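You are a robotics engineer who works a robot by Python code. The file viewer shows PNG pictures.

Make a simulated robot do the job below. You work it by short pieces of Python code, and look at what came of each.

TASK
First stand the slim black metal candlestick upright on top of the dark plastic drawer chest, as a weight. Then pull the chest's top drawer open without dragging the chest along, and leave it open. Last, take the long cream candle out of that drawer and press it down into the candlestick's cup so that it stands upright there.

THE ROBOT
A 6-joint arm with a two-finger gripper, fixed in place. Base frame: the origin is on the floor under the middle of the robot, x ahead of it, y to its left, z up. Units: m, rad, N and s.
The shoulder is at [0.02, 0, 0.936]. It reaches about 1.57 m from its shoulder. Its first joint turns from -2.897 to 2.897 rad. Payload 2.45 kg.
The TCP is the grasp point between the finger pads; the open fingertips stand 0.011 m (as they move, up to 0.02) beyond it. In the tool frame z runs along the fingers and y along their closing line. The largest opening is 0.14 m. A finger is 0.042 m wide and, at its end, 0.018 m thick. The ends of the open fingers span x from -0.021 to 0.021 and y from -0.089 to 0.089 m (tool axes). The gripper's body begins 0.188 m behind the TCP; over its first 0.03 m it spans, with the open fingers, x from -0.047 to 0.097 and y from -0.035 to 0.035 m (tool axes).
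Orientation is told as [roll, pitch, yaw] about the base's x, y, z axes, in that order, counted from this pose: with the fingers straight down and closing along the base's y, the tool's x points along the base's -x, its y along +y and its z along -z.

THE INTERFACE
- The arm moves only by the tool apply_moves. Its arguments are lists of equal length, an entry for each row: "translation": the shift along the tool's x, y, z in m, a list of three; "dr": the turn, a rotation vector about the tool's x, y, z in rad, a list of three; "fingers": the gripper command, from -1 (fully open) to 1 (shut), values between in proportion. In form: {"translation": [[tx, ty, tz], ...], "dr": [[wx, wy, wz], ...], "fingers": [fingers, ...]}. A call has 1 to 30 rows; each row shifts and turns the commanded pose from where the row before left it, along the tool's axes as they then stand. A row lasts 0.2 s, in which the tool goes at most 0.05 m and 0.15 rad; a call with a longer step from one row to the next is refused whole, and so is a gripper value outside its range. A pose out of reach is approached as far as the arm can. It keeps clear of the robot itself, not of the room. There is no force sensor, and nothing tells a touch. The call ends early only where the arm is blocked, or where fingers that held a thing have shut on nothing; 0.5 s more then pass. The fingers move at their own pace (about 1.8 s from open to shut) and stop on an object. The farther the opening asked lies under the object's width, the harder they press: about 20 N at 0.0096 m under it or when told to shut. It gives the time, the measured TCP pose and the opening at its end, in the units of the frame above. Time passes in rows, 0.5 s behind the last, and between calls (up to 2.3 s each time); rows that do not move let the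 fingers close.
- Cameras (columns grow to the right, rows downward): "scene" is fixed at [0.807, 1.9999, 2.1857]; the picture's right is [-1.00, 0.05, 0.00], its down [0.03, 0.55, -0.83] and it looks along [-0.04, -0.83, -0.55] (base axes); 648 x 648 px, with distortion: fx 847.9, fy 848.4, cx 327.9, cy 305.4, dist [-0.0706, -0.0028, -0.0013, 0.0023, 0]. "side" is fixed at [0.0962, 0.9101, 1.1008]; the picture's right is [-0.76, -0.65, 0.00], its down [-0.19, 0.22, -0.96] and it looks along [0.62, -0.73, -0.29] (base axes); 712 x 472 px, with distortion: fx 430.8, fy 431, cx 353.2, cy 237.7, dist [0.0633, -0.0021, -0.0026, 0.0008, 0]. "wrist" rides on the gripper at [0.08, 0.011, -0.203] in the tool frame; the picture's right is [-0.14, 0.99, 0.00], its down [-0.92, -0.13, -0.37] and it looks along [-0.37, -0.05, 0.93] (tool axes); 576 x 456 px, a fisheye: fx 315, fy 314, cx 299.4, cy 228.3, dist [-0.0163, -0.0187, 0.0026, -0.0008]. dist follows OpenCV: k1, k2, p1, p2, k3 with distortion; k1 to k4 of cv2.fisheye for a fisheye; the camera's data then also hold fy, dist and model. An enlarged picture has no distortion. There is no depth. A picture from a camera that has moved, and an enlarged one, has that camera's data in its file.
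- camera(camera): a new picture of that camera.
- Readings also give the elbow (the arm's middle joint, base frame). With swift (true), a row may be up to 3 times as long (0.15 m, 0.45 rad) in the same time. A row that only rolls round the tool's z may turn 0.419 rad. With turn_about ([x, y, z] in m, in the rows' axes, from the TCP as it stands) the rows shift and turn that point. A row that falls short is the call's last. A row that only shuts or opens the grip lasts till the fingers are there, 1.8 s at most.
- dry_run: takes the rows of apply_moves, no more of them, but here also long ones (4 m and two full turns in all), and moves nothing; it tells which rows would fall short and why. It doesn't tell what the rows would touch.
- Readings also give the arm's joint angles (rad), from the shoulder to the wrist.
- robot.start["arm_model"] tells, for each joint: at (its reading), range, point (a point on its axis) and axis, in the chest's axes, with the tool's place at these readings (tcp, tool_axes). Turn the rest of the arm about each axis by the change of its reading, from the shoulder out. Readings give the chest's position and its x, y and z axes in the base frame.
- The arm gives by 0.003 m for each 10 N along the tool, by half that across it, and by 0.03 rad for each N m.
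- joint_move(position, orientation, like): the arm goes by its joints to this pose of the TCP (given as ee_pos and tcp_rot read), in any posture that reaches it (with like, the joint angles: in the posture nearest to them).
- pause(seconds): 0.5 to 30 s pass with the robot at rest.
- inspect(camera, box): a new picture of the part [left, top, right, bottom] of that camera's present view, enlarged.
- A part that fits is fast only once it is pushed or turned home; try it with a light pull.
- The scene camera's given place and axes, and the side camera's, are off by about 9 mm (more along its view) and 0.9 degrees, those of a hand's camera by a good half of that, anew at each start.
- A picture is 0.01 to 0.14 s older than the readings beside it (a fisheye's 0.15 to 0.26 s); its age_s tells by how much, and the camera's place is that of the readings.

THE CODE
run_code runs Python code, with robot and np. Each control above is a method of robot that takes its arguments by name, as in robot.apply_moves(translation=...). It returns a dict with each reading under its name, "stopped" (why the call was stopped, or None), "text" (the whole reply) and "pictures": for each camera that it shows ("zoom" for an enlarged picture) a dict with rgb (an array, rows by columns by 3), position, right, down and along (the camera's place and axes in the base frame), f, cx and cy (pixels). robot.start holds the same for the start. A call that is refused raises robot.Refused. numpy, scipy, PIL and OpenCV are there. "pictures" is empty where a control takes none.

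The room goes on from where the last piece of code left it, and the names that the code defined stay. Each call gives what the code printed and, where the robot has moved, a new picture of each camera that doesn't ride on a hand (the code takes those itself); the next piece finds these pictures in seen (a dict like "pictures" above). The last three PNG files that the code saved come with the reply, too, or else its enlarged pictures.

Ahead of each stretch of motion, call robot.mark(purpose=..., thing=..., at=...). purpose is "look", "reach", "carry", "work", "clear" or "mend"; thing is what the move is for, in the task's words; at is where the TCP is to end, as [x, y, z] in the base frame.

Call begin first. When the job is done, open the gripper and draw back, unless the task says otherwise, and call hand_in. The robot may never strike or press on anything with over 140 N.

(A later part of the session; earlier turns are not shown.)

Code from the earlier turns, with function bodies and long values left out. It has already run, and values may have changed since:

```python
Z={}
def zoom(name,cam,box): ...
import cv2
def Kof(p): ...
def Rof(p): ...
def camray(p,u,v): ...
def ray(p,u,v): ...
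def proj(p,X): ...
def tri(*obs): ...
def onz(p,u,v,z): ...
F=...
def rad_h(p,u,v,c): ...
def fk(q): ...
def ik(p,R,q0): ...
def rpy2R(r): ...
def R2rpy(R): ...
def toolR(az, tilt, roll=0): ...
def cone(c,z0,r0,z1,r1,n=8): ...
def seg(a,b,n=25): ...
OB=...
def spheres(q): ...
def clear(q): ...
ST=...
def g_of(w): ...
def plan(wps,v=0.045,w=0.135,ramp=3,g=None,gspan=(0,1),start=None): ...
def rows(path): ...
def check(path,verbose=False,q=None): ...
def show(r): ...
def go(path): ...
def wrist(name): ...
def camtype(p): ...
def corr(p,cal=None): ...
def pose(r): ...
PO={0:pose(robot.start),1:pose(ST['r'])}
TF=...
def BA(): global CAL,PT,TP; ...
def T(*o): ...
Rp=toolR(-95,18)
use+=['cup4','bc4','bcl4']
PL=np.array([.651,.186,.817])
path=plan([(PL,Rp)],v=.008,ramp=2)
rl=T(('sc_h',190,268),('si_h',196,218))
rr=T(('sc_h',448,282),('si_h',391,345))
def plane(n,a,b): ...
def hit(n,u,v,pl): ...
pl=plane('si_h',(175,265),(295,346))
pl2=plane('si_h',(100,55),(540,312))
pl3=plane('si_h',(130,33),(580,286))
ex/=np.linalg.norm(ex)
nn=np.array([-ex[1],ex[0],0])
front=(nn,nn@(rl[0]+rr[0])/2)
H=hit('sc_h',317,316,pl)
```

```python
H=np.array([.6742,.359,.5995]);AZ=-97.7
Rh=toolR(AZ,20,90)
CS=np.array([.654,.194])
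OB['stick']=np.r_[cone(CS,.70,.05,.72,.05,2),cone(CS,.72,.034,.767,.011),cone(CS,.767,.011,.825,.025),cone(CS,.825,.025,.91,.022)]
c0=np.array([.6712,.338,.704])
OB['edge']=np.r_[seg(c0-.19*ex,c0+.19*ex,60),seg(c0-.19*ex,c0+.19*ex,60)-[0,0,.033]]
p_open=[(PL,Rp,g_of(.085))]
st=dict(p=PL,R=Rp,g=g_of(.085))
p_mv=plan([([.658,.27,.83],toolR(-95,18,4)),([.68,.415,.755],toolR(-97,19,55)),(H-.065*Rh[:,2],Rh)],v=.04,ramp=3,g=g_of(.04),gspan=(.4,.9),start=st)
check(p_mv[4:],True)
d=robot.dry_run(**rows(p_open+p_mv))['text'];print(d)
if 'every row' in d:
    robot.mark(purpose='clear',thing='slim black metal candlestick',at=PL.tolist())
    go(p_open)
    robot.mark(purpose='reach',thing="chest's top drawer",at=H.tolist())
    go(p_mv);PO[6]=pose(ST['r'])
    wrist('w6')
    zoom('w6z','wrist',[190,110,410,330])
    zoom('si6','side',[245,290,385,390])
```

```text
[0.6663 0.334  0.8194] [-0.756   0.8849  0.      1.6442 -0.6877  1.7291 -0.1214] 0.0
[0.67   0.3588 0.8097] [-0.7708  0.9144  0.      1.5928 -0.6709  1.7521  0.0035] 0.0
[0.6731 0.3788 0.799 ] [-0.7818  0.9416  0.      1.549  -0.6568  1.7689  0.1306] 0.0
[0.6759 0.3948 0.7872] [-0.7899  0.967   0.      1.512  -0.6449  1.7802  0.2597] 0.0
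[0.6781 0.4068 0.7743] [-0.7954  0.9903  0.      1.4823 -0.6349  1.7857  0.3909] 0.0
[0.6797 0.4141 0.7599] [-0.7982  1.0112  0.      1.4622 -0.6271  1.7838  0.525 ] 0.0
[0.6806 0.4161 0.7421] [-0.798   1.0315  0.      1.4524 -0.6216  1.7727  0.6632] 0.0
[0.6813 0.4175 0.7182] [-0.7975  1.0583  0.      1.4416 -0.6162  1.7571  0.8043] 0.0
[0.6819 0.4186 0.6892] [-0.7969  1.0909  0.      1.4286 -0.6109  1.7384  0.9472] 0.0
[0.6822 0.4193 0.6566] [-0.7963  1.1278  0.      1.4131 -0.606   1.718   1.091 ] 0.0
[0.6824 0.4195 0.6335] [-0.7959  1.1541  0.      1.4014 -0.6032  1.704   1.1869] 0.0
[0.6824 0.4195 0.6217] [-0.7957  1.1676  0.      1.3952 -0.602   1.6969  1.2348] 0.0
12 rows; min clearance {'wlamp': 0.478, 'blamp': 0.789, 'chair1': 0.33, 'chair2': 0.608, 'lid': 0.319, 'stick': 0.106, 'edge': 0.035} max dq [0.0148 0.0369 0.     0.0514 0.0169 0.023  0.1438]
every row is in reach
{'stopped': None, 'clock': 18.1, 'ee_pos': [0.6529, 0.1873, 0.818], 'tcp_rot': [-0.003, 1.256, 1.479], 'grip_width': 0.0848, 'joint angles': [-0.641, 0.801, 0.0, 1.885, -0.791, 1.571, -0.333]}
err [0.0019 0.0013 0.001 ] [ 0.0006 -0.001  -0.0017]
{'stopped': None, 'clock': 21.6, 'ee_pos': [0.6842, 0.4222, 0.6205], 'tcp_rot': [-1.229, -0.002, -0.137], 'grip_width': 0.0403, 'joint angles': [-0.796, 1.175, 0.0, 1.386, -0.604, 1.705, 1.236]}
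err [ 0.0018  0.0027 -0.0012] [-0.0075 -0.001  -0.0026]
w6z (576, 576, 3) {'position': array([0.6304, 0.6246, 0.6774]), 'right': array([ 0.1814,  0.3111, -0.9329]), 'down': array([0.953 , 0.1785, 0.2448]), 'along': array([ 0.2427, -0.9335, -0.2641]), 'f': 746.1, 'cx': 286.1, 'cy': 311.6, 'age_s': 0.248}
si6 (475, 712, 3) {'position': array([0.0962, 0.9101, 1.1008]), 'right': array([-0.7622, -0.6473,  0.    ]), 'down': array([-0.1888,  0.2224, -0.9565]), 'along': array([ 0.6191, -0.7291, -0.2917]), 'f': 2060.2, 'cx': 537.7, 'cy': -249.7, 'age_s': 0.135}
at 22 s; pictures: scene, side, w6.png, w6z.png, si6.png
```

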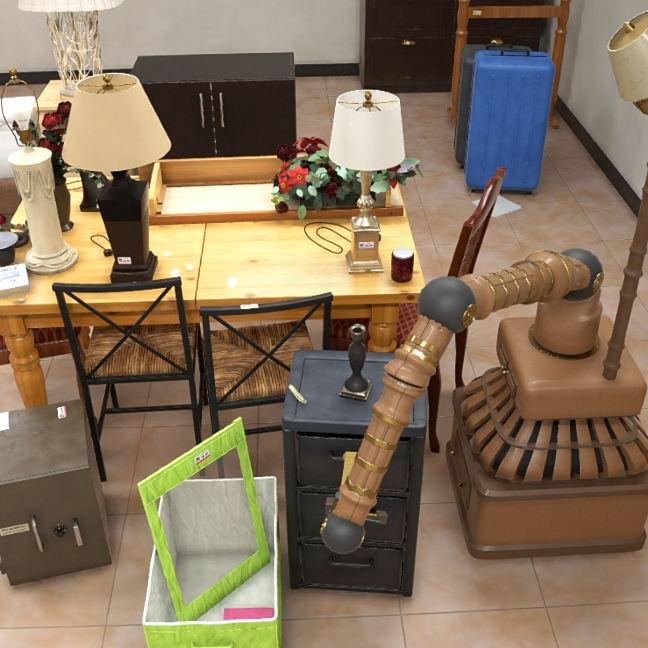

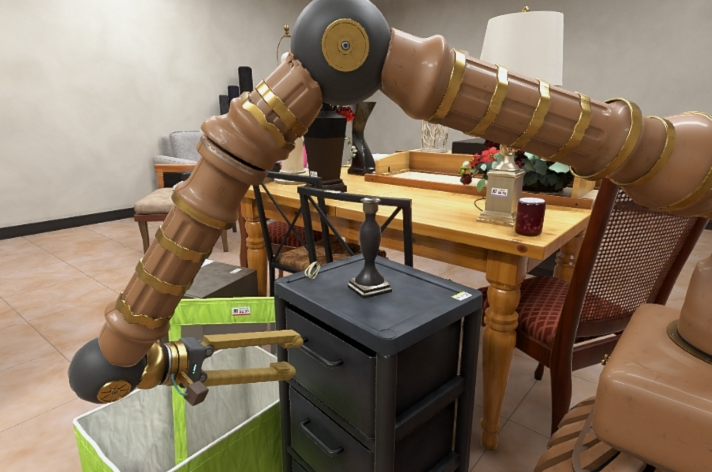

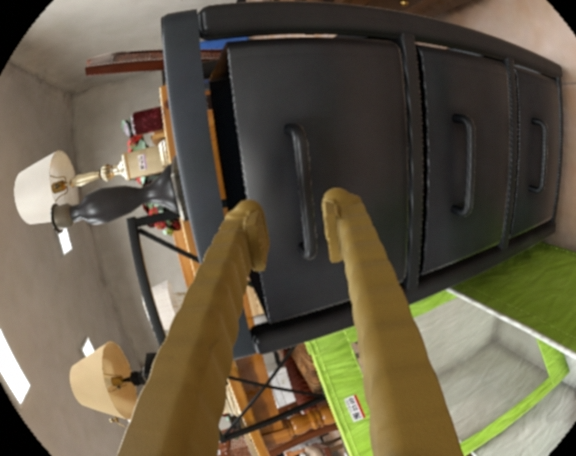

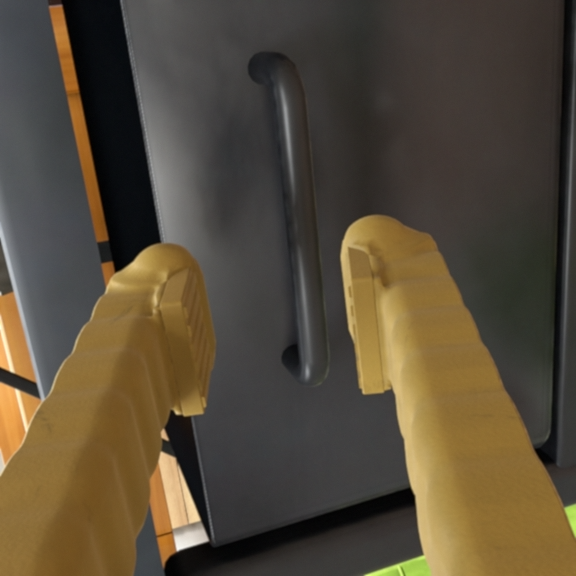

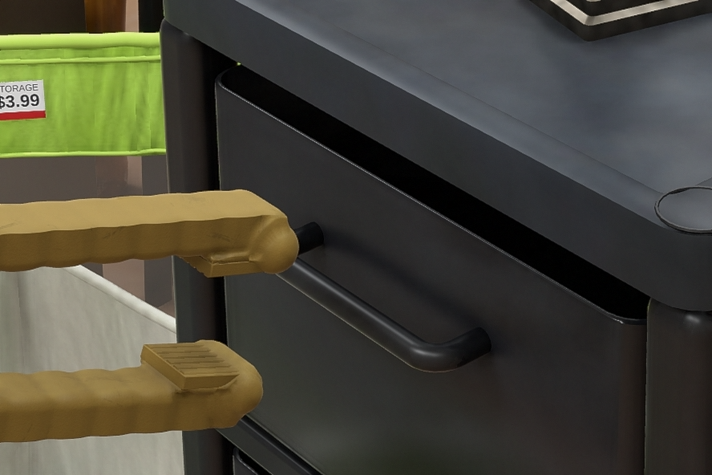

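```python
F['rootL']=[('sc_h',190,268),('si_h',196,218),('w6z',294,359)]
F['rootR']=[('sc_h',448,282),('si_h',391,345),('w6z',264,69)]
use+=['rootL','rootR'];BA()
pl=plane('w6z',(293.5,120),(313.5,350))
print([hit('w_chest',u,v,pl) for u,v in[(463,322),(464,357),(465.5,392)]])
p,R=PO[6]
print(proj(corr('si6'),[p+R@[x,y,z] for x,y,z in[(.016,.02,.008),(.016,.018,-.02),(-.016,.018,-.02),(0,.03,.02),(0,-.03,.02)]]))
print(proj(corr('w6z'),[p+R@[x,y,z] for x,y,z in[(.016,.02,.008),(.016,.018,-.02),(-.016,.018,-.02),(.016,-.02,.008),(.016,-.018,-.02),(-.016,-.018,-.02)]]))
zoom('ref_sc','scene',[265,300,445,480]);zoom('ref_si','side',[270,185,495,335]);zoom('ref_feet','scene',[275,500,425,620])
```

```text
cost 31.630295376075892 197
[[-0.0061 -0.0036 -0.0107 -0.0037 -0.      0.0079]
 [ 0.0026  0.009  -0.0156  0.0025  0.001  -0.003 ]
 [ 0.0041 -0.0016  0.0067 -0.003  -0.0059 -0.0037]]
[[ 0.0158  0.0631 -0.0266]
 [ 0.0159  0.0715  0.0006]]
circL [0.8404 0.2923 0.6963] [0.0012 0.0014 0.0011]
circR [0.4955 0.3381 0.6961] [0.001  0.0013 0.0011]
label [0.4678 0.0957 0.6964] [0.001  0.0017 0.0012]
inBL [0.79   0.0351 0.6943] [0.0013 0.0022 0.0018]
cup [ 1.0513 -0.5673  0.9668] [0.0009 0.0031 0.0013]
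wl_top [ 0.5799 -0.3738  1.345 ] [0.0023 0.0057 0.0021]
wl_label [ 0.5816 -0.344   0.8495] [0.0016 0.0054 0.0021]
bl_top [ 1.328  -0.3634  1.4211] [0.0035 0.0056 0.0026]
basecorner [ 1.0254 -0.5244  0.7555] [0.0009 0.0022 0.0016]
basecornerL [ 1.098  -0.5437  0.7557] [0.001  0.0023 0.0017]
basecornerR [ 1.0059 -0.5921  0.7557] [0.0015 0.0038 0.002 ]
inFR [0.5138 0.3399 0.699 ] [0.0014 0.0023 0.003 ]
cup4 [0.6536 0.1902 0.9262] [0.0009 0.0023 0.001 ]
bc4 [0.6314 0.2355 0.711 ] [0.001  0.0016 0.0017]
bcl4 [0.7034 0.2075 0.7094] [0.0013 0.0019 0.0019]
rootL [0.731  0.3206 0.5896] [0.001  0.0018 0.0011]
rootR [0.6113 0.3344 0.5858] [0.0008 0.0017 0.001 ]
[array([0.6282, 0.3624, 0.5847]), array([0.6734, 0.356 , 0.5867]), array([0.7206, 0.3501, 0.5892])]
[[240.945  357.7678]
 [187.7753 357.599 ]
 [146.5698 325.1713]
 [236.6327 361.9813]
 [270.8172 229.9178]]
[[338.3947 247.9481]
 [337.0434 282.2243]
 [350.2621 395.61  ]
 [198.9795 265.7408]
 [194.0697 300.1063]
 [215.659  411.2878]]
ref_sc (648, 648, 3) {'position': array([0.807 , 1.9999, 2.1857]), 'right': array([-0.9989,  0.0463,  0.    ]), 'down': array([ 0.0256,  0.5519, -0.8335]), 'along': array([-0.0386, -0.8326, -0.5525]), 'f': 3040.6, 'cx': 226.7, 'cy': 19.1, 'age_s': 0.13}
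ref_si (475, 712, 3) {'position': array([0.0962, 0.9101, 1.1008]), 'right': array([-0.7622, -0.6473,  0.    ]), 'down': array([-0.1888,  0.2224, -0.9565]), 'along': array([ 0.6191, -0.7291, -0.2917]), 'f': 1366.6, 'cx': 264.4, 'cy': 166.7, 'age_s': 0.135}
ref_feet (648, 648, 3) {'position': array([0.807 , 1.9999, 2.1857]), 'right': array([-0.9989,  0.0463,  0.    ]), 'down': array([ 0.0256,  0.5519, -0.8335]), 'along': array([-0.0386, -0.8326, -0.5525]), 'f': 3621.6, 'cx': 229.5, 'cy': -773.0, 'age_s': 0.13}
at 22 s; pictures: ref_sc.png, ref_si.png, ref_feet.png
```

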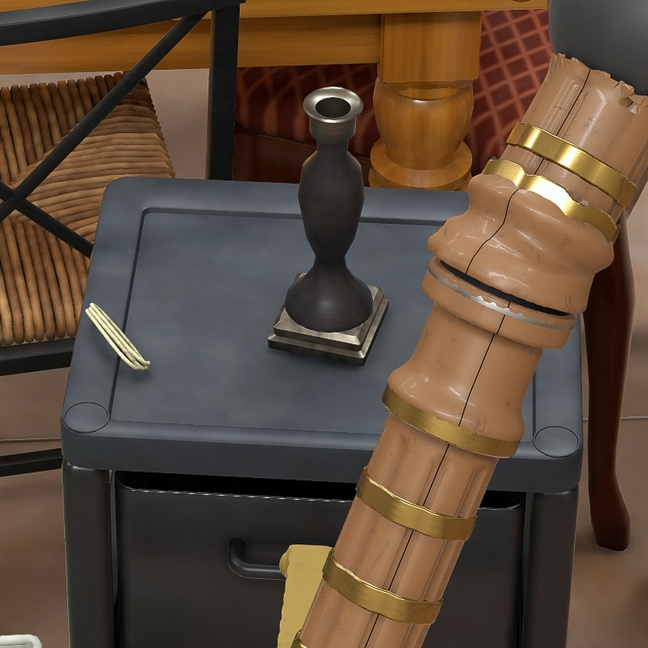

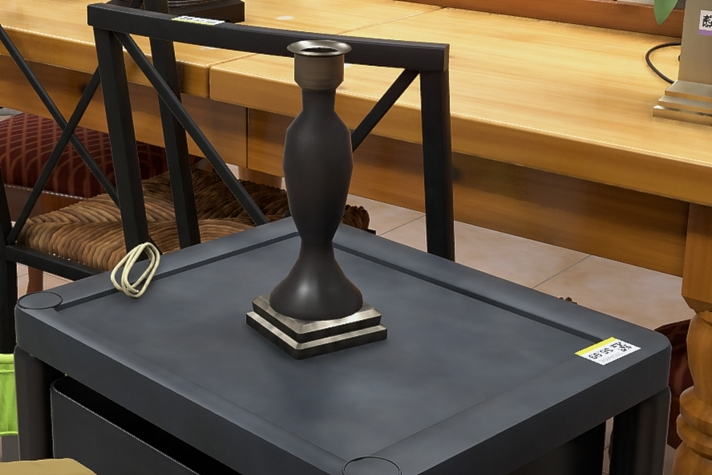

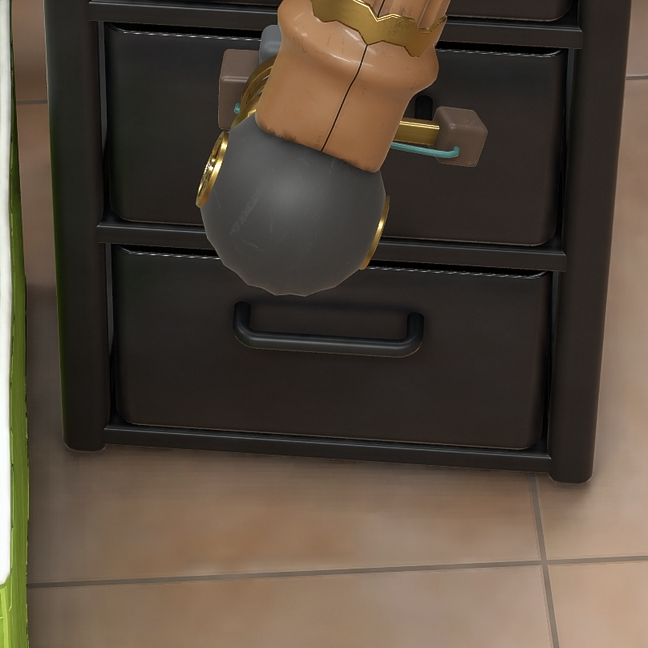

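```python
r=robot.inspect(camera='wrist',box=[190,110,410,330]);print(r['text'])
print(np.abs(r['pictures']['zoom']['rgb'].astype(float)-Z['w6z']['rgb']).mean())
r=robot.pause(seconds=.5);show(r);PO[7]=pose(r)
zoom('w7z','wrist',[190,110,410,330])
print(np.abs(Z['w7z']['rgb'].astype(float)-Z['w6z']['rgb']).mean())
zoom('si7','side',[245,290,385,390])
zoom('w7s','wrist',[35,150,195,260])
```

```text
2.37 times; it has an f, cx and cy of its own
2.35180865001286
{'stopped': None, 'clock': 22.1, 'ee_pos': [0.684, 0.4222, 0.6206], 'tcp_rot': [-1.226, -0.001, -0.133], 'grip_width': 0.0403, 'joint angles': [-0.796, 1.171, 0.0, 1.389, -0.604, 1.702, 1.234]}
w7z (576, 576, 3) {'position': array([0.6301, 0.6251, 0.6792]), 'right': array([ 0.181 ,  0.3167, -0.9311]), 'down': array([0.9529, 0.1779, 0.2458]), 'along': array([ 0.2435, -0.9317, -0.2696]), 'f': 746.1, 'cx': 286.1, 'cy': 311.6, 'age_s': 0.227}
12.785826380851338
si7 (475, 712, 3) {'position': array([0.0962, 0.9101, 1.1008]), 'right': array([-0.7622, -0.6473,  0.    ]), 'down': array([-0.1888,  0.2224, -0.9565]), 'along': array([ 0.6191, -0.7291, -0.2917]), 'f': 2060.2, 'cx': 537.7, 'cy': -249.7, 'age_s': 0.114}
w7s (576, 576, 3) {'position': array([0.6301, 0.6251, 0.6792]), 'right': array([ 0.181 ,  0.3167, -0.9311]), 'down': array([0.9529, 0.1779, 0.2458]), 'along': array([ 0.2435, -0.9317, -0.2696]), 'f': 672.9, 'cx': 808.2, 'cy': 360.9, 'age_s': 0.227}
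at 22 s; pictures: scene, side, w7z.png, si7.png, w7s.png
```

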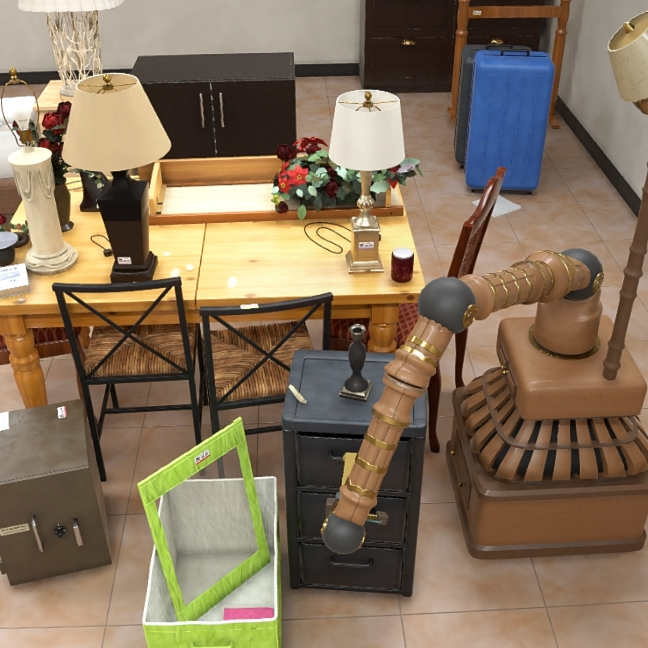

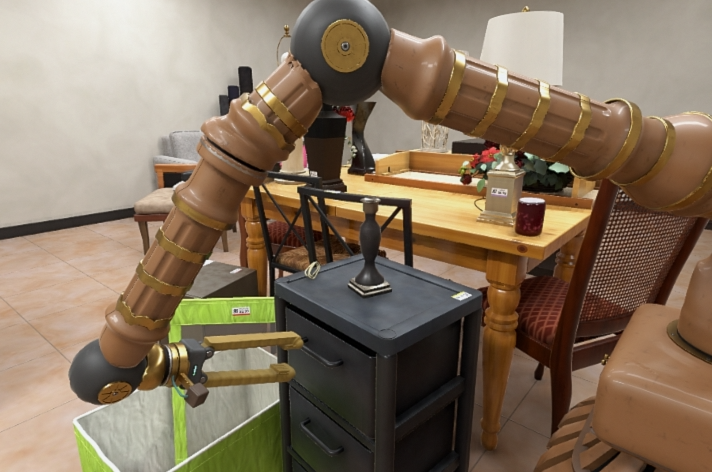

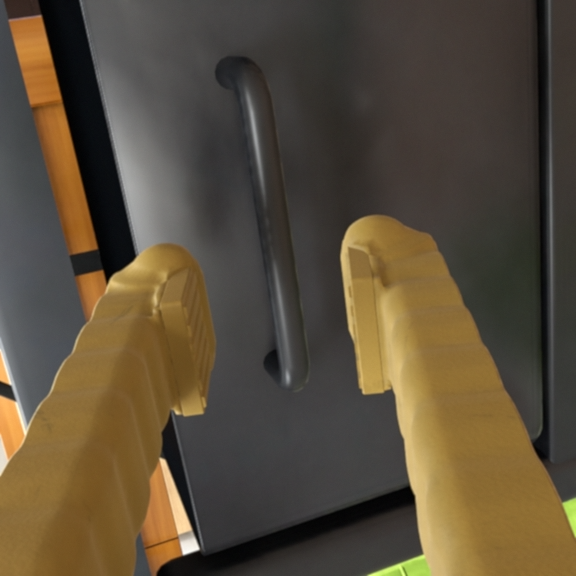

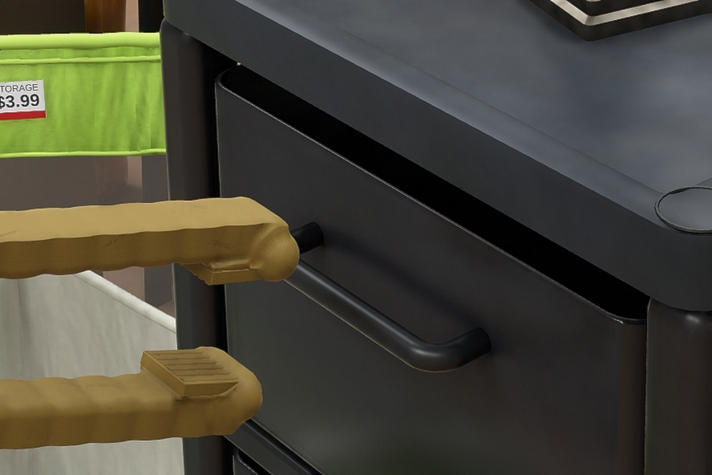

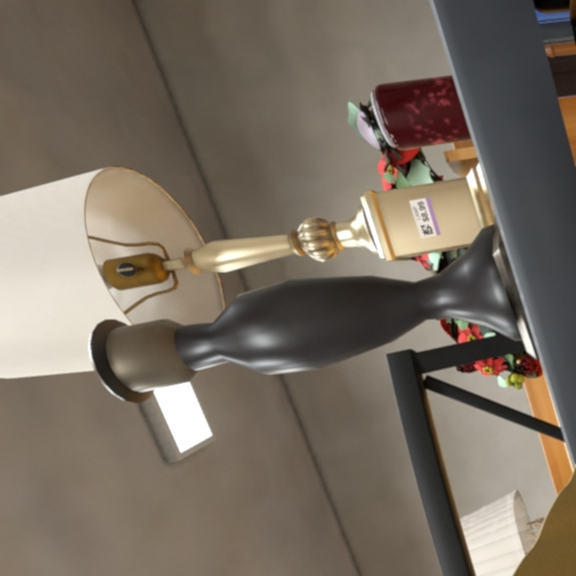

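```python
for k in F: F[k]=[o for o in F[k] if o[0] not in('w1z','w4z','w4','w6z')]
F['rootL']+=[('w7z',275,363)];F['rootR']+=[('w7z',231,73)]
F['wl_label']+=[('w7s',425,217)]
F['cup']+=[('w2z',246.5,147.5)]
F['cup7']=[('ref_sc',332.5,104),('ref_si',319,46.5),('w7s',122,361)]
F['bc7']=[('ref_sc',361,365),('ref_si',299,360)]
use=[k for k in use if k not in('cup4','bc4','bcl4')]+['cup7','bc7']
TF=[t for t in TF if t[0]!='si1']
BA()
pl=plane('w7z',(261,120),(293,350))
print([hit('w_chest',u,v,pl) for u,v in[(463,322),(464,357),(465.5,392)]])
p,R=PO[7]
for o in [(('w7z',351,279),('si7',186,383)),(('w7z',365,393),('si7',145,351)),(('w7z',181,303),('si7',209,284))]:
    X,e=T(*o);print('pad corner in tool',R.T@(X-p),e)
print('bar in tool',R.T@(hit('w_chest',464,357,pl)-p))
```

```text
cost 10.645060766474563 179
[[-0.0029 -0.004   0.     -0.0031 -0.0015  0.0046]
 [-0.0025  0.0013 -0.0064 -0.0011  0.0042  0.0001]
 [ 0.0035 -0.0017  0.0046 -0.0047 -0.0028 -0.0031]]
[[ 0.0159  0.0634 -0.0275]
 [ 0.016   0.0719 -0.0001]]
circL [0.8387 0.295  0.7035] [0.0014 0.0015 0.0013]
circR [0.4975 0.3411 0.7036] [0.0012 0.0015 0.0013]
label [0.4703 0.1005 0.7034] [0.0012 0.0019 0.0014]
inBL [0.7897 0.0384 0.6994] [0.0014 0.0024 0.0019]
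cup [ 1.0528 -0.5698  0.9649] [0.001  0.0053 0.0018]
wl_top [ 0.5834 -0.3761  1.3433] [0.0024 0.0061 0.0023]
wl_label [ 0.582  -0.3393  0.853 ] [0.0018 0.0044 0.0018]
bl_top [ 1.3291 -0.3684  1.4174] [0.0037 0.007  0.0028]
basecorner [ 1.0264 -0.5264  0.7549] [0.0018 0.0056 0.0026]
basecornerL [ 1.0993 -0.5456  0.755 ] [0.0019 0.0058 0.0026]
basecornerR [ 1.0071 -0.5938  0.7551] [0.0019 0.0062 0.0028]
inFR [0.515  0.3422 0.7064] [0.0015 0.0023 0.003 ]
rootL [0.7302 0.3239 0.5985] [0.0011 0.0018 0.001 ]
rootR [0.6107 0.3401 0.5982] [0.0009 0.0018 0.001 ]
cup7 [0.6527 0.1952 0.9078] [0.001  0.0014 0.0012]
bc7 [0.6317 0.2403 0.6974] [0.0014 0.0023 0.0018]
[array([0.6288, 0.3652, 0.5973]), array([0.6735, 0.3587, 0.5974]), array([0.7204, 0.3526, 0.5978])]
pad corner in tool [ 0.0164  0.021  -0.0225] [0.0005 0.0005]
pad corner in tool [-0.0164  0.0217 -0.0212] [0.0002 0.0002]
pad corner in tool [ 0.0163 -0.0216 -0.0236] [0.0003 0.0003]
bar in tool [0.002  0.     0.0684]
at 22 s; pictures: none, as the robot has not moved
```

```python
Hc=ST['p']+Rh@[0.001,0,.0648]
robot.mark(purpose='reach',thing="chest's top drawer",at=Hc.tolist())
path=plan([(Hc,Rh)],v=.022,ramp=2,g=g_of(.027),gspan=(0,.5))+[(Hc,Rh,1.0),(Hc,Rh,1.0)]
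go(path);PO[8]=pose(ST['r'])
zoom('w8z','wrist',[190,110,410,330])
zoom('si8','side',[245,290,385,390])
```

```text
{'stopped': None, 'clock': 24.6, 'ee_pos': [0.6748, 0.3604, 0.5999], 'tcp_rot': [-1.228, 0.001, -0.133], 'grip_width': 0.0087, 'joint angles': [-0.759, 1.157, 0.0, 1.504, -0.634, 1.611, 1.274]}
err [0.0016 0.0011 0.0003] [-0.0061  0.0018  0.0014]
w8z (576, 576, 3) {'position': array([0.62  , 0.5657, 0.6582]), 'right': array([ 0.1778,  0.3114, -0.9335]), 'down': array([0.9532, 0.1811, 0.2421]), 'along': array([ 0.2446, -0.9328, -0.2647]), 'f': 746.1, 'cx': 286.1, 'cy': 311.6, 'age_s': 0.238}
si8 (475, 712, 3) {'position': array([0.0962, 0.9101, 1.1008]), 'right': array([-0.7622, -0.6473,  0.    ]), 'down': array([-0.1888,  0.2224, -0.9565]), 'along': array([ 0.6191, -0.7291, -0.2917]), 'f': 2060.2, 'cx': 537.7, 'cy': -249.7, 'age_s': 0.126}
at 25 s; pictures: scene, side, w8z.png, si8.png
```

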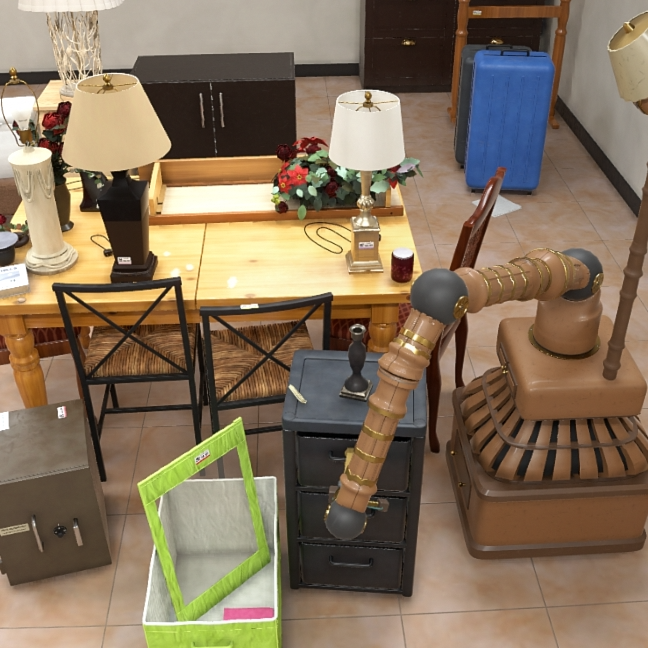

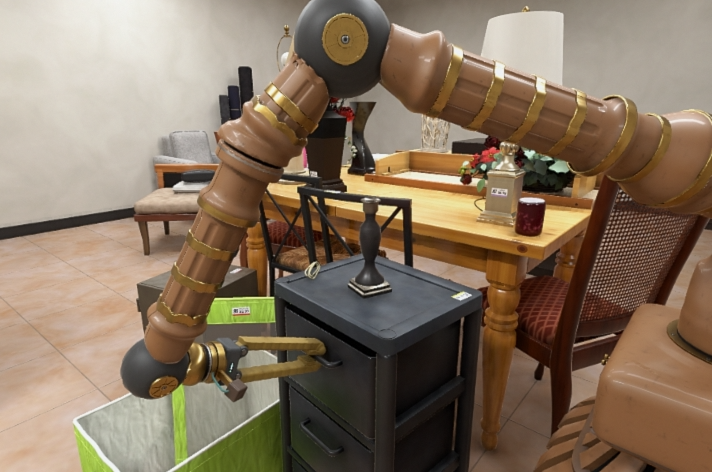

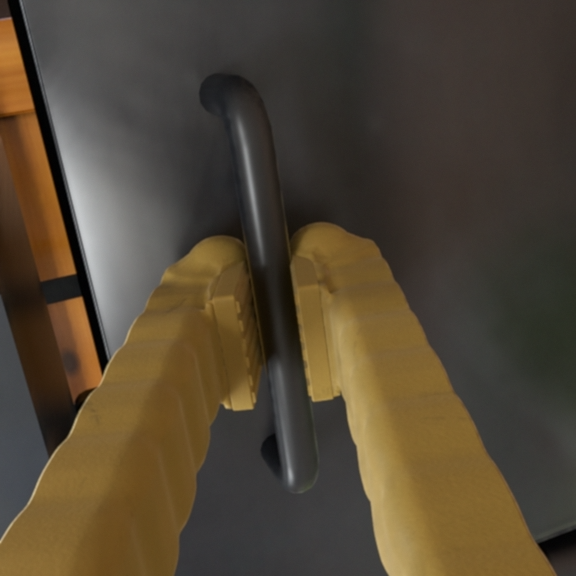

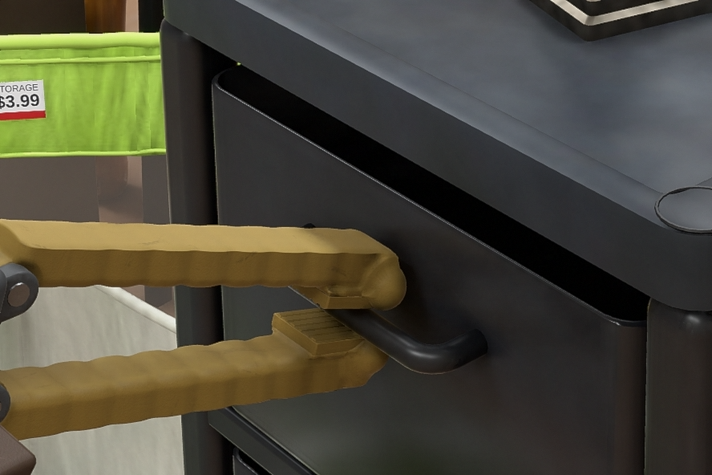

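```python
path=plan([(Hc+.13*nn,Rh)],v=.012,ramp=3)
robot.mark(purpose='work',thing="chest's top drawer",at=(Hc+.13*nn).tolist())
check(path)
d=robot.dry_run(**rows(path))['text'];print(d)
go(path)
zoom('sc9','scene',[265,300,445,480]);zoom('si9','side',[215,245,485,425]);zoom('sc9d','scene',[285,400,425,540])
```

```text
13 rows; min clearance {'wlamp': 0.492, 'blamp': 0.851, 'chair1': 0.405, 'chair2': 0.693, 'lid': 0.288, 'stick': 0.077, 'edge': -0.019} max dq [0.0075 0.0103 0.     0.0292 0.0062 0.0179 0.0072]
every row is in reach
{'stopped': None, 'clock': 27.5, 'ee_pos': [0.6913, 0.4892, 0.5993], 'tcp_rot': [-1.23, 0.004, -0.136], 'grip_width': 0.0087, 'joint angles': [-0.836, 1.257, 0.0, 1.21, -0.576, 1.798, 1.197]}
err [ 0.0007  0.001  -0.0003] [-0.0077  0.0051 -0.0016]
sc9 (648, 648, 3) {'position': array([0.807 , 1.9999, 2.1857]), 'right': array([-0.9989,  0.0463,  0.    ]), 'down': array([ 0.0256,  0.5519, -0.8335]), 'along': array([-0.0386, -0.8326, -0.5525]), 'f': 3040.6, 'cx': 226.7, 'cy': 19.1, 'age_s': 0.123}
si9 (475, 712, 3) {'position': array([0.0962, 0.9101, 1.1008]), 'right': array([-0.7622, -0.6473,  0.    ]), 'down': array([-0.1888,  0.2224, -0.9565]), 'along': array([ 0.6191, -0.7291, -0.2917]), 'f': 1142.8, 'cx': 364.5, 'cy': -18.8, 'age_s': 0.129}
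sc9d (648, 648, 3) {'position': array([0.807 , 1.9999, 2.1857]), 'right': array([-0.9989,  0.0463,  0.    ]), 'down': array([ 0.0256,  0.5519, -0.8335]), 'along': array([-0.0386, -0.8326, -0.5525]), 'f': 3884.8, 'cx': 199.5, 'cy': -434.0, 'age_s': 0.123}
at 28 s; pictures: scene, side, sc9.png, si9.png, sc9d.png
```

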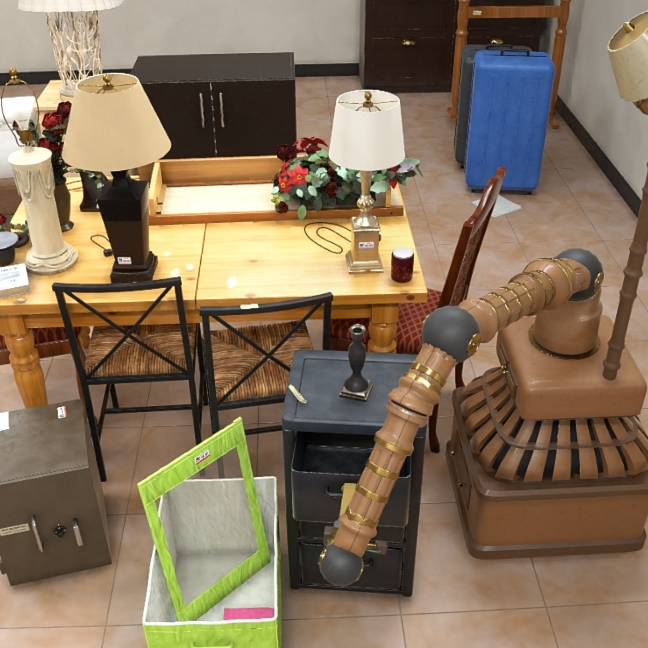

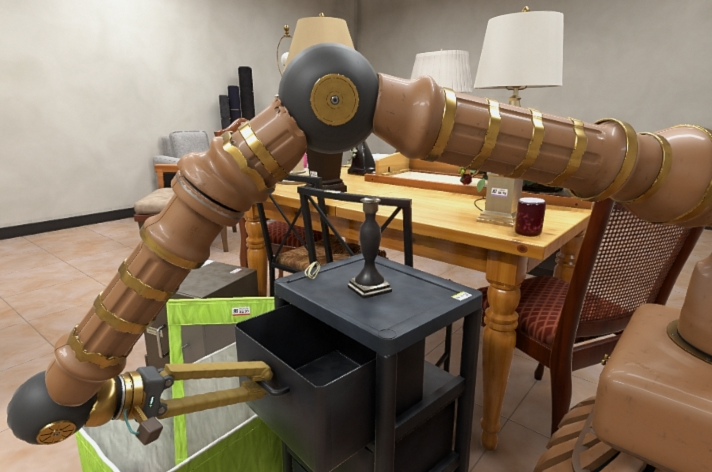

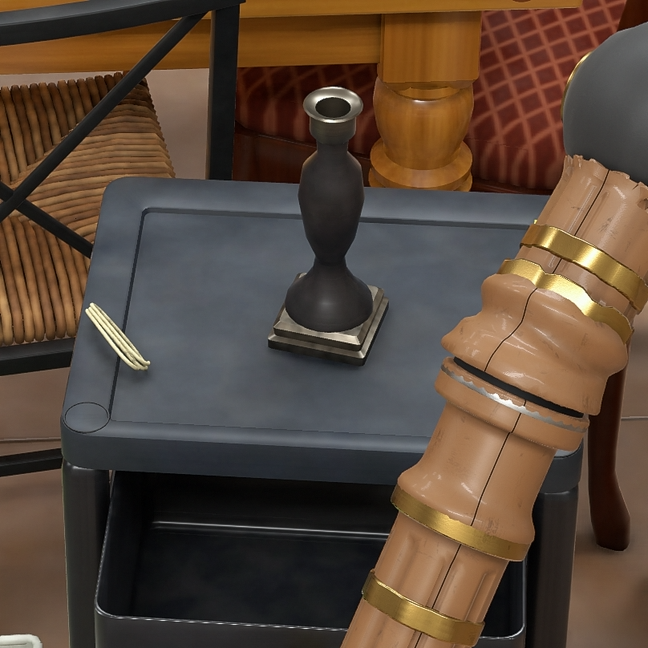

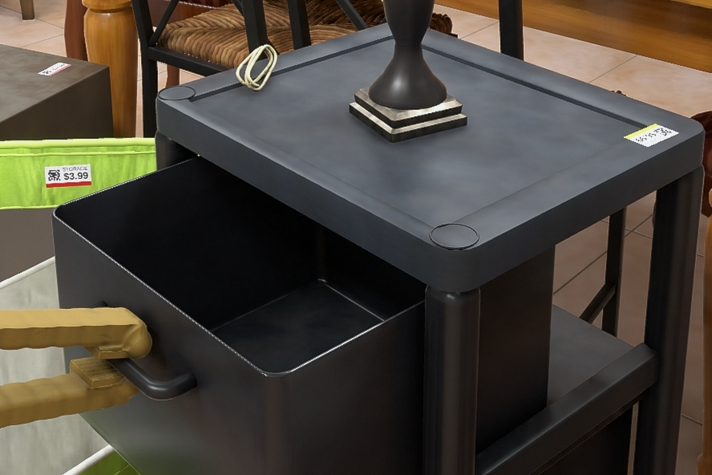

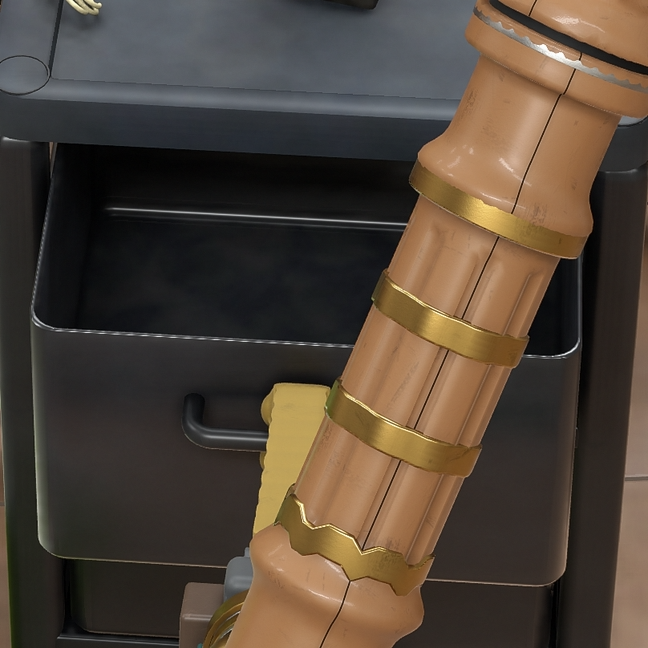

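```python
O=(PT['rootL']+PT['rootR'])/2
def loc(X):return np.array([ex@(X-O),nn@(X-O),X[2]])
print(loc(onz(corr('sc9d'),250,222,.47)),loc(onz(corr('sc9d'),250,338,.47)),loc(onz(corr('sc9d'),250,339,.646)))
print([loc(onz(corr('si9'),u,v,.47)) for u,v in[(321,282),(213,333),(270,371),(385,320)]])
print(loc(T(('si9',321,282),('sc9d',92,213))[0]))
def shift(a,b,box):
    x0,y0,x1,y1=box;f=lambda n:cv2.cvtColor(Z[n]['rgb'],cv2.COLOR_RGB2GRAY)[y0:y1,x0:x1].astype(np.float32)
    return cv2.phaseCorrelate(f(a),f(b))
print(shift('ref_sc','sc9',(70,260,380,440)))
```

```text
[ 0.049  -0.1499  0.47  ] [ 0.0412 -0.0478  0.47  ] [0.0284 0.1288 0.646 ]
[array([ 0.1347, -0.1504,  0.47  ]), array([ 0.1354, -0.0182,  0.47  ]), array([ 0.0536, -0.0225,  0.47  ]), array([ 0.0423, -0.1527,  0.47  ])]
[ 0.152  -0.1648  0.4561]
((-0.00019178959277610375, 0.010195047714162797), 0.9960479368103875)
at 28 s; pictures: none, as the robot has not moved
```

```python
path=plan([(Hc+.19*nn,Rh)],v=.009,ramp=3)
robot.mark(purpose='work',thing="chest's top drawer",at=(Hc+.19*nn).tolist())
print(check(path))
d=robot.dry_run(**rows(path))['text'];print(d)
if 'every row' in d:
    go(path)
    zoom('sc10','scene',[265,300,445,480]);zoom('si10','side',[195,245,485,435]);zoom('sc10d','scene',[285,410,425,550])
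    print(shift('ref_sc','sc10',(70,260,380,440)))
```

```text
9 rows; min clearance {'wlamp': 0.51, 'blamp': 0.937, 'chair1': 0.488, 'chair2': 0.777, 'lid': 0.347, 'stick': 0.204, 'edge': 0.107} max dq [0.0045 0.0095 0.     0.0253 0.0021 0.0149 0.0063]
[-0.8661  1.3128  0.      1.0506 -0.5633  1.8877  1.1604]
every row is in reach
{'stopped': None, 'clock': 29.8, 'ee_pos': [0.6991, 0.5495, 0.6], 'tcp_rot': [-1.226, 0.003, -0.134], 'grip_width': 0.0087, 'joint angles': [-0.867, 1.319, 0.0, 1.038, -0.564, 1.899, 1.154]}
err [0.0005 0.0019 0.0004] [-0.0038  0.0035  0.0004]
sc10 (648, 648, 3) {'position': array([0.807 , 1.9999, 2.1857]), 'right': array([-0.9989,  0.0463,  0.    ]), 'down': array([ 0.0256,  0.5519, -0.8335]), 'along': array([-0.0386, -0.8326, -0.5525]), 'f': 3040.6, 'cx': 226.7, 'cy': 19.1, 'age_s': 0.116}
si10 (475, 712, 3) {'position': array([0.0962, 0.9101, 1.1008]), 'right': array([-0.7622, -0.6473,  0.    ]), 'down': array([-0.1888,  0.2224, -0.9565]), 'along': array([ 0.6191, -0.7291, -0.2917]), 'f': 1065.0, 'cx': 388.1, 'cy': -13.3, 'age_s': 0.122}
sc10d (648, 648, 3) {'position': array([0.807 , 1.9999, 2.1857]), 'right': array([-0.9989,  0.0463,  0.    ]), 'down': array([ 0.0256,  0.5519, -0.8335]), 'along': array([-0.0386, -0.8326, -0.5525]), 'f': 3880.0, 'cx': 199.9, 'cy': -479.3, 'age_s': 0.116}
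((-0.0005665623140771459, 0.007494886805233136), 0.9949528374605708)
at 30 s; pictures: scene, side, sc10.png, si10.png, sc10d.png
```

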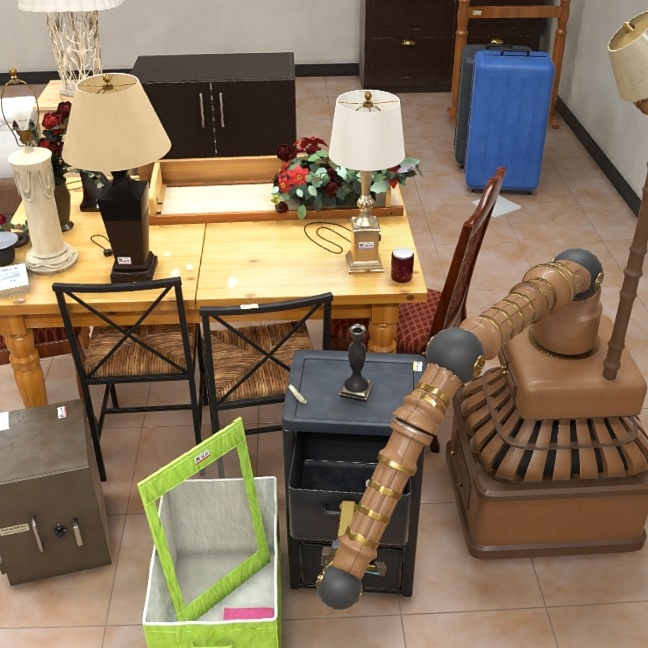

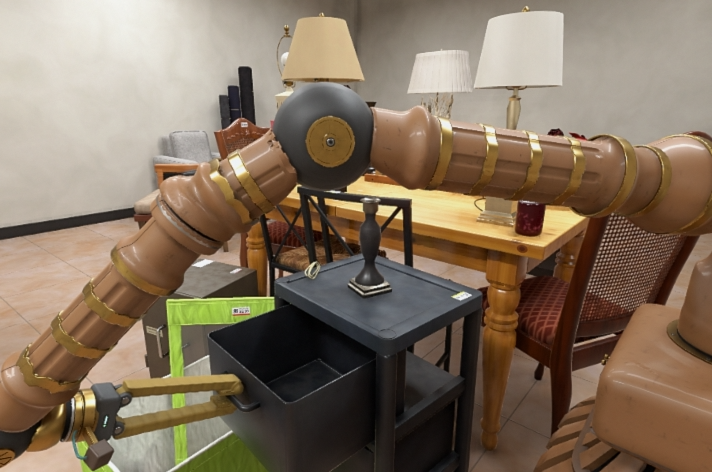

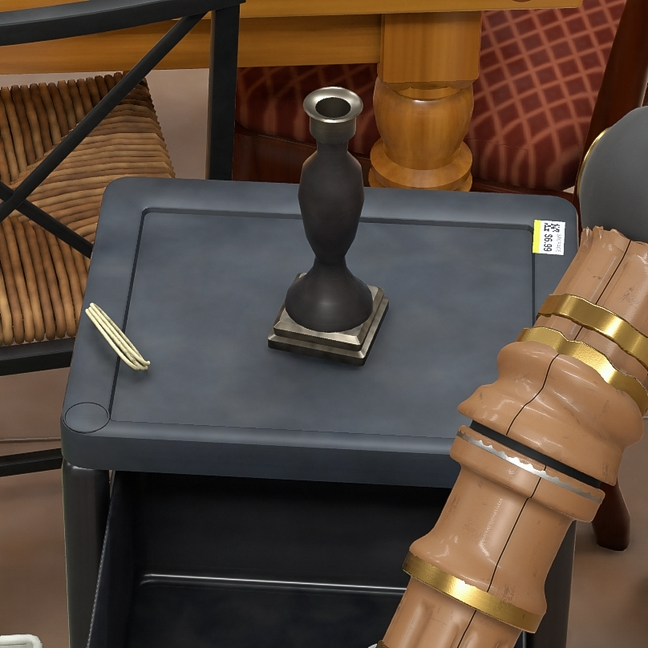

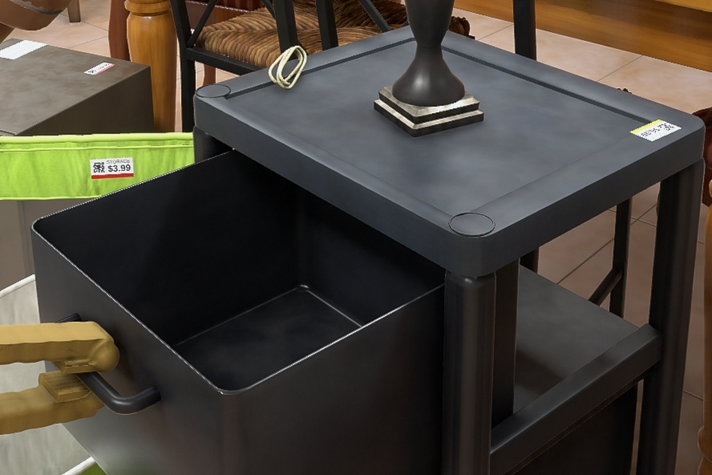

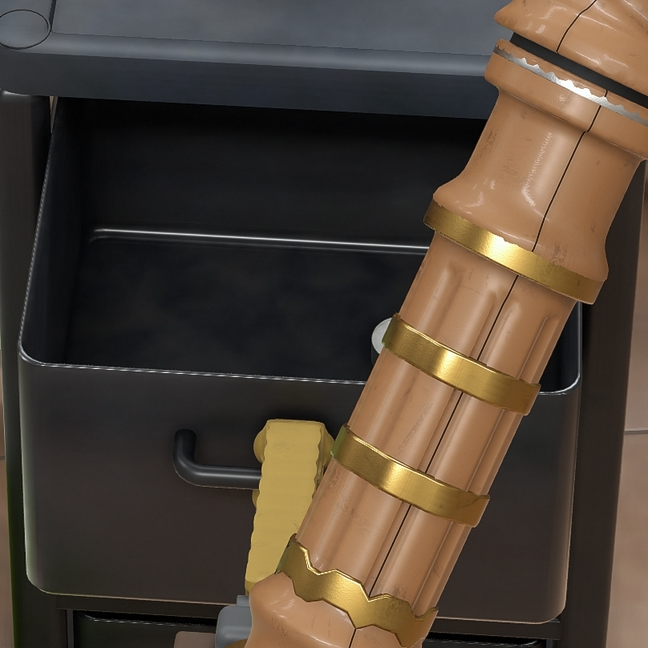

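```python
def W(a,b,z):
    X=O+a*ex+b*nn;X[2]=z;return X
OB['dfront']=np.concatenate([seg(W(-.148,.19,z),W(.148,.19,z),50) for z in np.linspace(.48,.647,14)])
OB['dsides']=np.concatenate([seg(W(s*.146,0,z),W(s*.146,.19,z),30) for z in np.linspace(.48,.647,8) for s in(1,-1)])
OB['handle']=seg(W(-.06,.217,.598),W(.06,.217,.598))
P1=ST['p'].copy()
p_open=[(P1,Rh,g_of(.026))]
st=dict(p=P1,R=Rh,g=g_of(.026))
Rd=toolR(AZ,90,90)
p_mv=plan([(P1-.04*Rh[:,2],toolR(AZ,23,90)),(W(0,.25,.668),toolR(AZ,45,90)),(W(0,.19,.708),toolR(AZ,69,90)),(W(0,.115,.69),Rd)],v=.035,w=.125,ramp=3,g=g_of(.05),gspan=(.3,.9),start=st)
check(p_mv[3:],True)
d=robot.dry_run(**rows(p_open+p_mv))['text'];print(d)
if 'every row' in d:
    robot.mark(purpose='clear',thing="chest's top drawer",at=P1.tolist())
    go(p_open)
    robot.mark(purpose='reach',thing="long cream candle",at=W(0,.115,.69).tolist())
    go(p_mv);r=robot.pause(seconds=.5);show(r);PO[11]=pose(r)
    wrist('w11')
    zoom('w11z','wrist',[160,90,440,420])
```

```text
[0.7038 0.5829 0.6465] [-0.8641  1.1744  0.      1.1246 -0.463   1.7012  1.1508] 0.0
[0.7038 0.5809 0.6618] [-0.851   1.0997  0.      1.2076 -0.4232  1.5802  1.149 ] 0.0
[0.7034 0.576  0.6762] [-0.834   1.0257  0.      1.2946 -0.3848  1.4544  1.1399] 0.0
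[0.7015 0.5611 0.6914] [-0.8089  0.9444  0.      1.4013 -0.3489  1.3157  1.1223] 0.0
[0.6986 0.5403 0.7035] [-0.7766  0.8655  0.      1.5138 -0.3117  1.1696  1.0929] 0.0
[0.6956 0.519  0.708 ] [-0.7396  0.799   0.      1.6207 -0.2681  1.0186  1.0493] 0.0
[0.6927 0.4972 0.7064] [-0.6974  0.7447  0.      1.7229 -0.2116  0.8637  0.9848] 0.0
[0.6894 0.4727 0.7008] [-0.6476  0.7003  0.      1.8237 -0.1309  0.7064  0.8854] 0.0
[0.687  0.4551 0.6943] [-0.61    0.6782  0.      1.8893 -0.0519  0.6018  0.7876] 0.0
[0.6858 0.446  0.69  ] [-0.5899  0.6699  0.      1.9213 -0.      0.5503  0.7243] 0.0
10 rows; min clearance {'wlamp': 0.44, 'blamp': 0.826, 'chair1': 0.417, 'chair2': 0.705, 'lid': 0.347, 'stick': 0.107, 'edge': 0.015, 'dfront': 0.021, 'dsides': 0.13, 'handle': 0.058} max dq [0.0497 0.0813 0.     0.1125 0.0807 0.1573 0.0994]
every row is in reach
{'stopped': None, 'clock': 30.5, 'ee_pos': [0.6997, 0.5496, 0.6001], 'tcp_rot': [-1.22, 0.001, -0.134], 'grip_width': 0.0255, 'joint angles': [-0.866, 1.316, 0.0, 1.042, -0.562, 1.89, 1.157]}
err [0.0011 0.002  0.0005] [0.0018 0.0008 0.0004]
{'stopped': None, 'clock': 33.7, 'ee_pos': [0.6863, 0.4464, 0.6903], 'tcp_rot': [0.002, 0.001, -0.135], 'grip_width': 0.0499, 'joint angles': [-0.59, 0.672, 0.0, 1.92, 0.002, 0.55, 0.724]}
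err [0.0005 0.0004 0.0003] [ 0.0021  0.0007 -0.0006]
{'stopped': None, 'clock': 34.2, 'ee_pos': [0.6862, 0.4465, 0.6903], 'tcp_rot': [0.0, 0.001, -0.135], 'grip_width': 0.0499, 'joint angles': [-0.592, 0.672, 0.0, 1.918, 0.0, 0.55, 0.726]}
w11z (576, 576, 3) {'position': array([0.6079, 0.4685, 0.8935]), 'right': array([ 0.2692,  0.9631, -0.0014]), 'down': array([ 0.8956, -0.2498,  0.368 ]), 'along': array([ 0.3541, -0.1002, -0.9298]), 'f': 444.7, 'cx': 286.4, 'cy': 228.9, 'age_s': 0.248}
at 34 s; pictures: scene, side, w11.png, w11z.png
```

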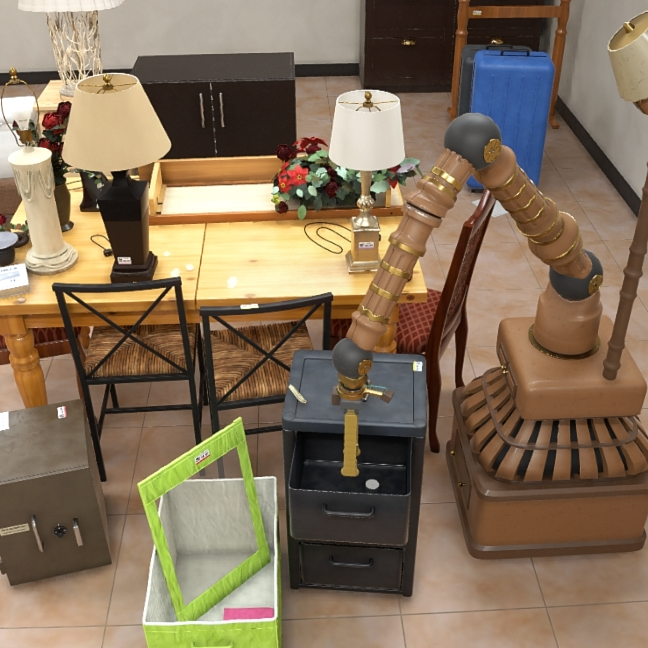

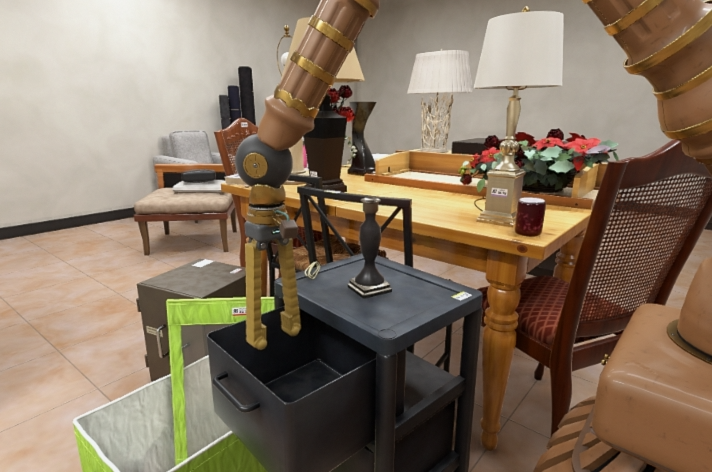

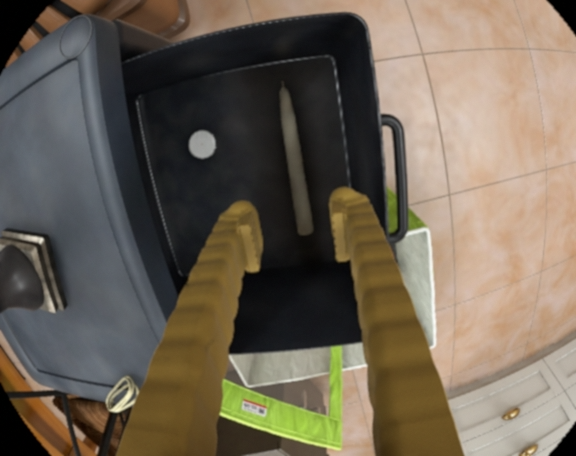

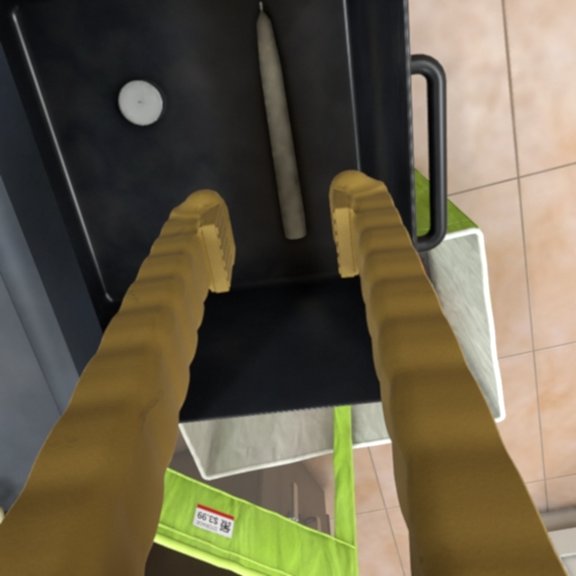

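```python
zoom('w11c','wrist',[180,65,370,255])
zoom('sc11','scene',[295,420,415,540])
zoom('w11b','wrist',[270,180,340,250])
```

```text
w11c (576, 576, 3) {'position': array([0.6079, 0.4685, 0.8935]), 'right': array([ 0.2692,  0.9631, -0.0014]), 'down': array([ 0.8956, -0.2498,  0.368 ]), 'along': array([ 0.3541, -0.1002, -0.9298]), 'f': 818.0, 'cx': 367.1, 'cy': 502.4, 'age_s': 0.248}
sc11 (648, 648, 3) {'position': array([0.807 , 1.9999, 2.1857]), 'right': array([-0.9989,  0.0463,  0.    ]), 'down': array([ 0.0256,  0.5519, -0.8335]), 'along': array([-0.0386, -0.8326, -0.5525]), 'f': 4525.7, 'cx': 179.2, 'cy': -612.5, 'age_s': 0.13}
w11b (576, 576, 3) {'position': array([0.6079, 0.4685, 0.8935]), 'right': array([ 0.2692,  0.9631, -0.0014]), 'down': array([ 0.8956, -0.2498,  0.368 ]), 'along': array([ 0.3541, -0.1002, -0.9298]), 'f': 2148.7, 'cx': 248.4, 'cy': 380.4, 'age_s': 0.248}
at 34 s; pictures: w11c.png, sc11.png, w11b.png
```

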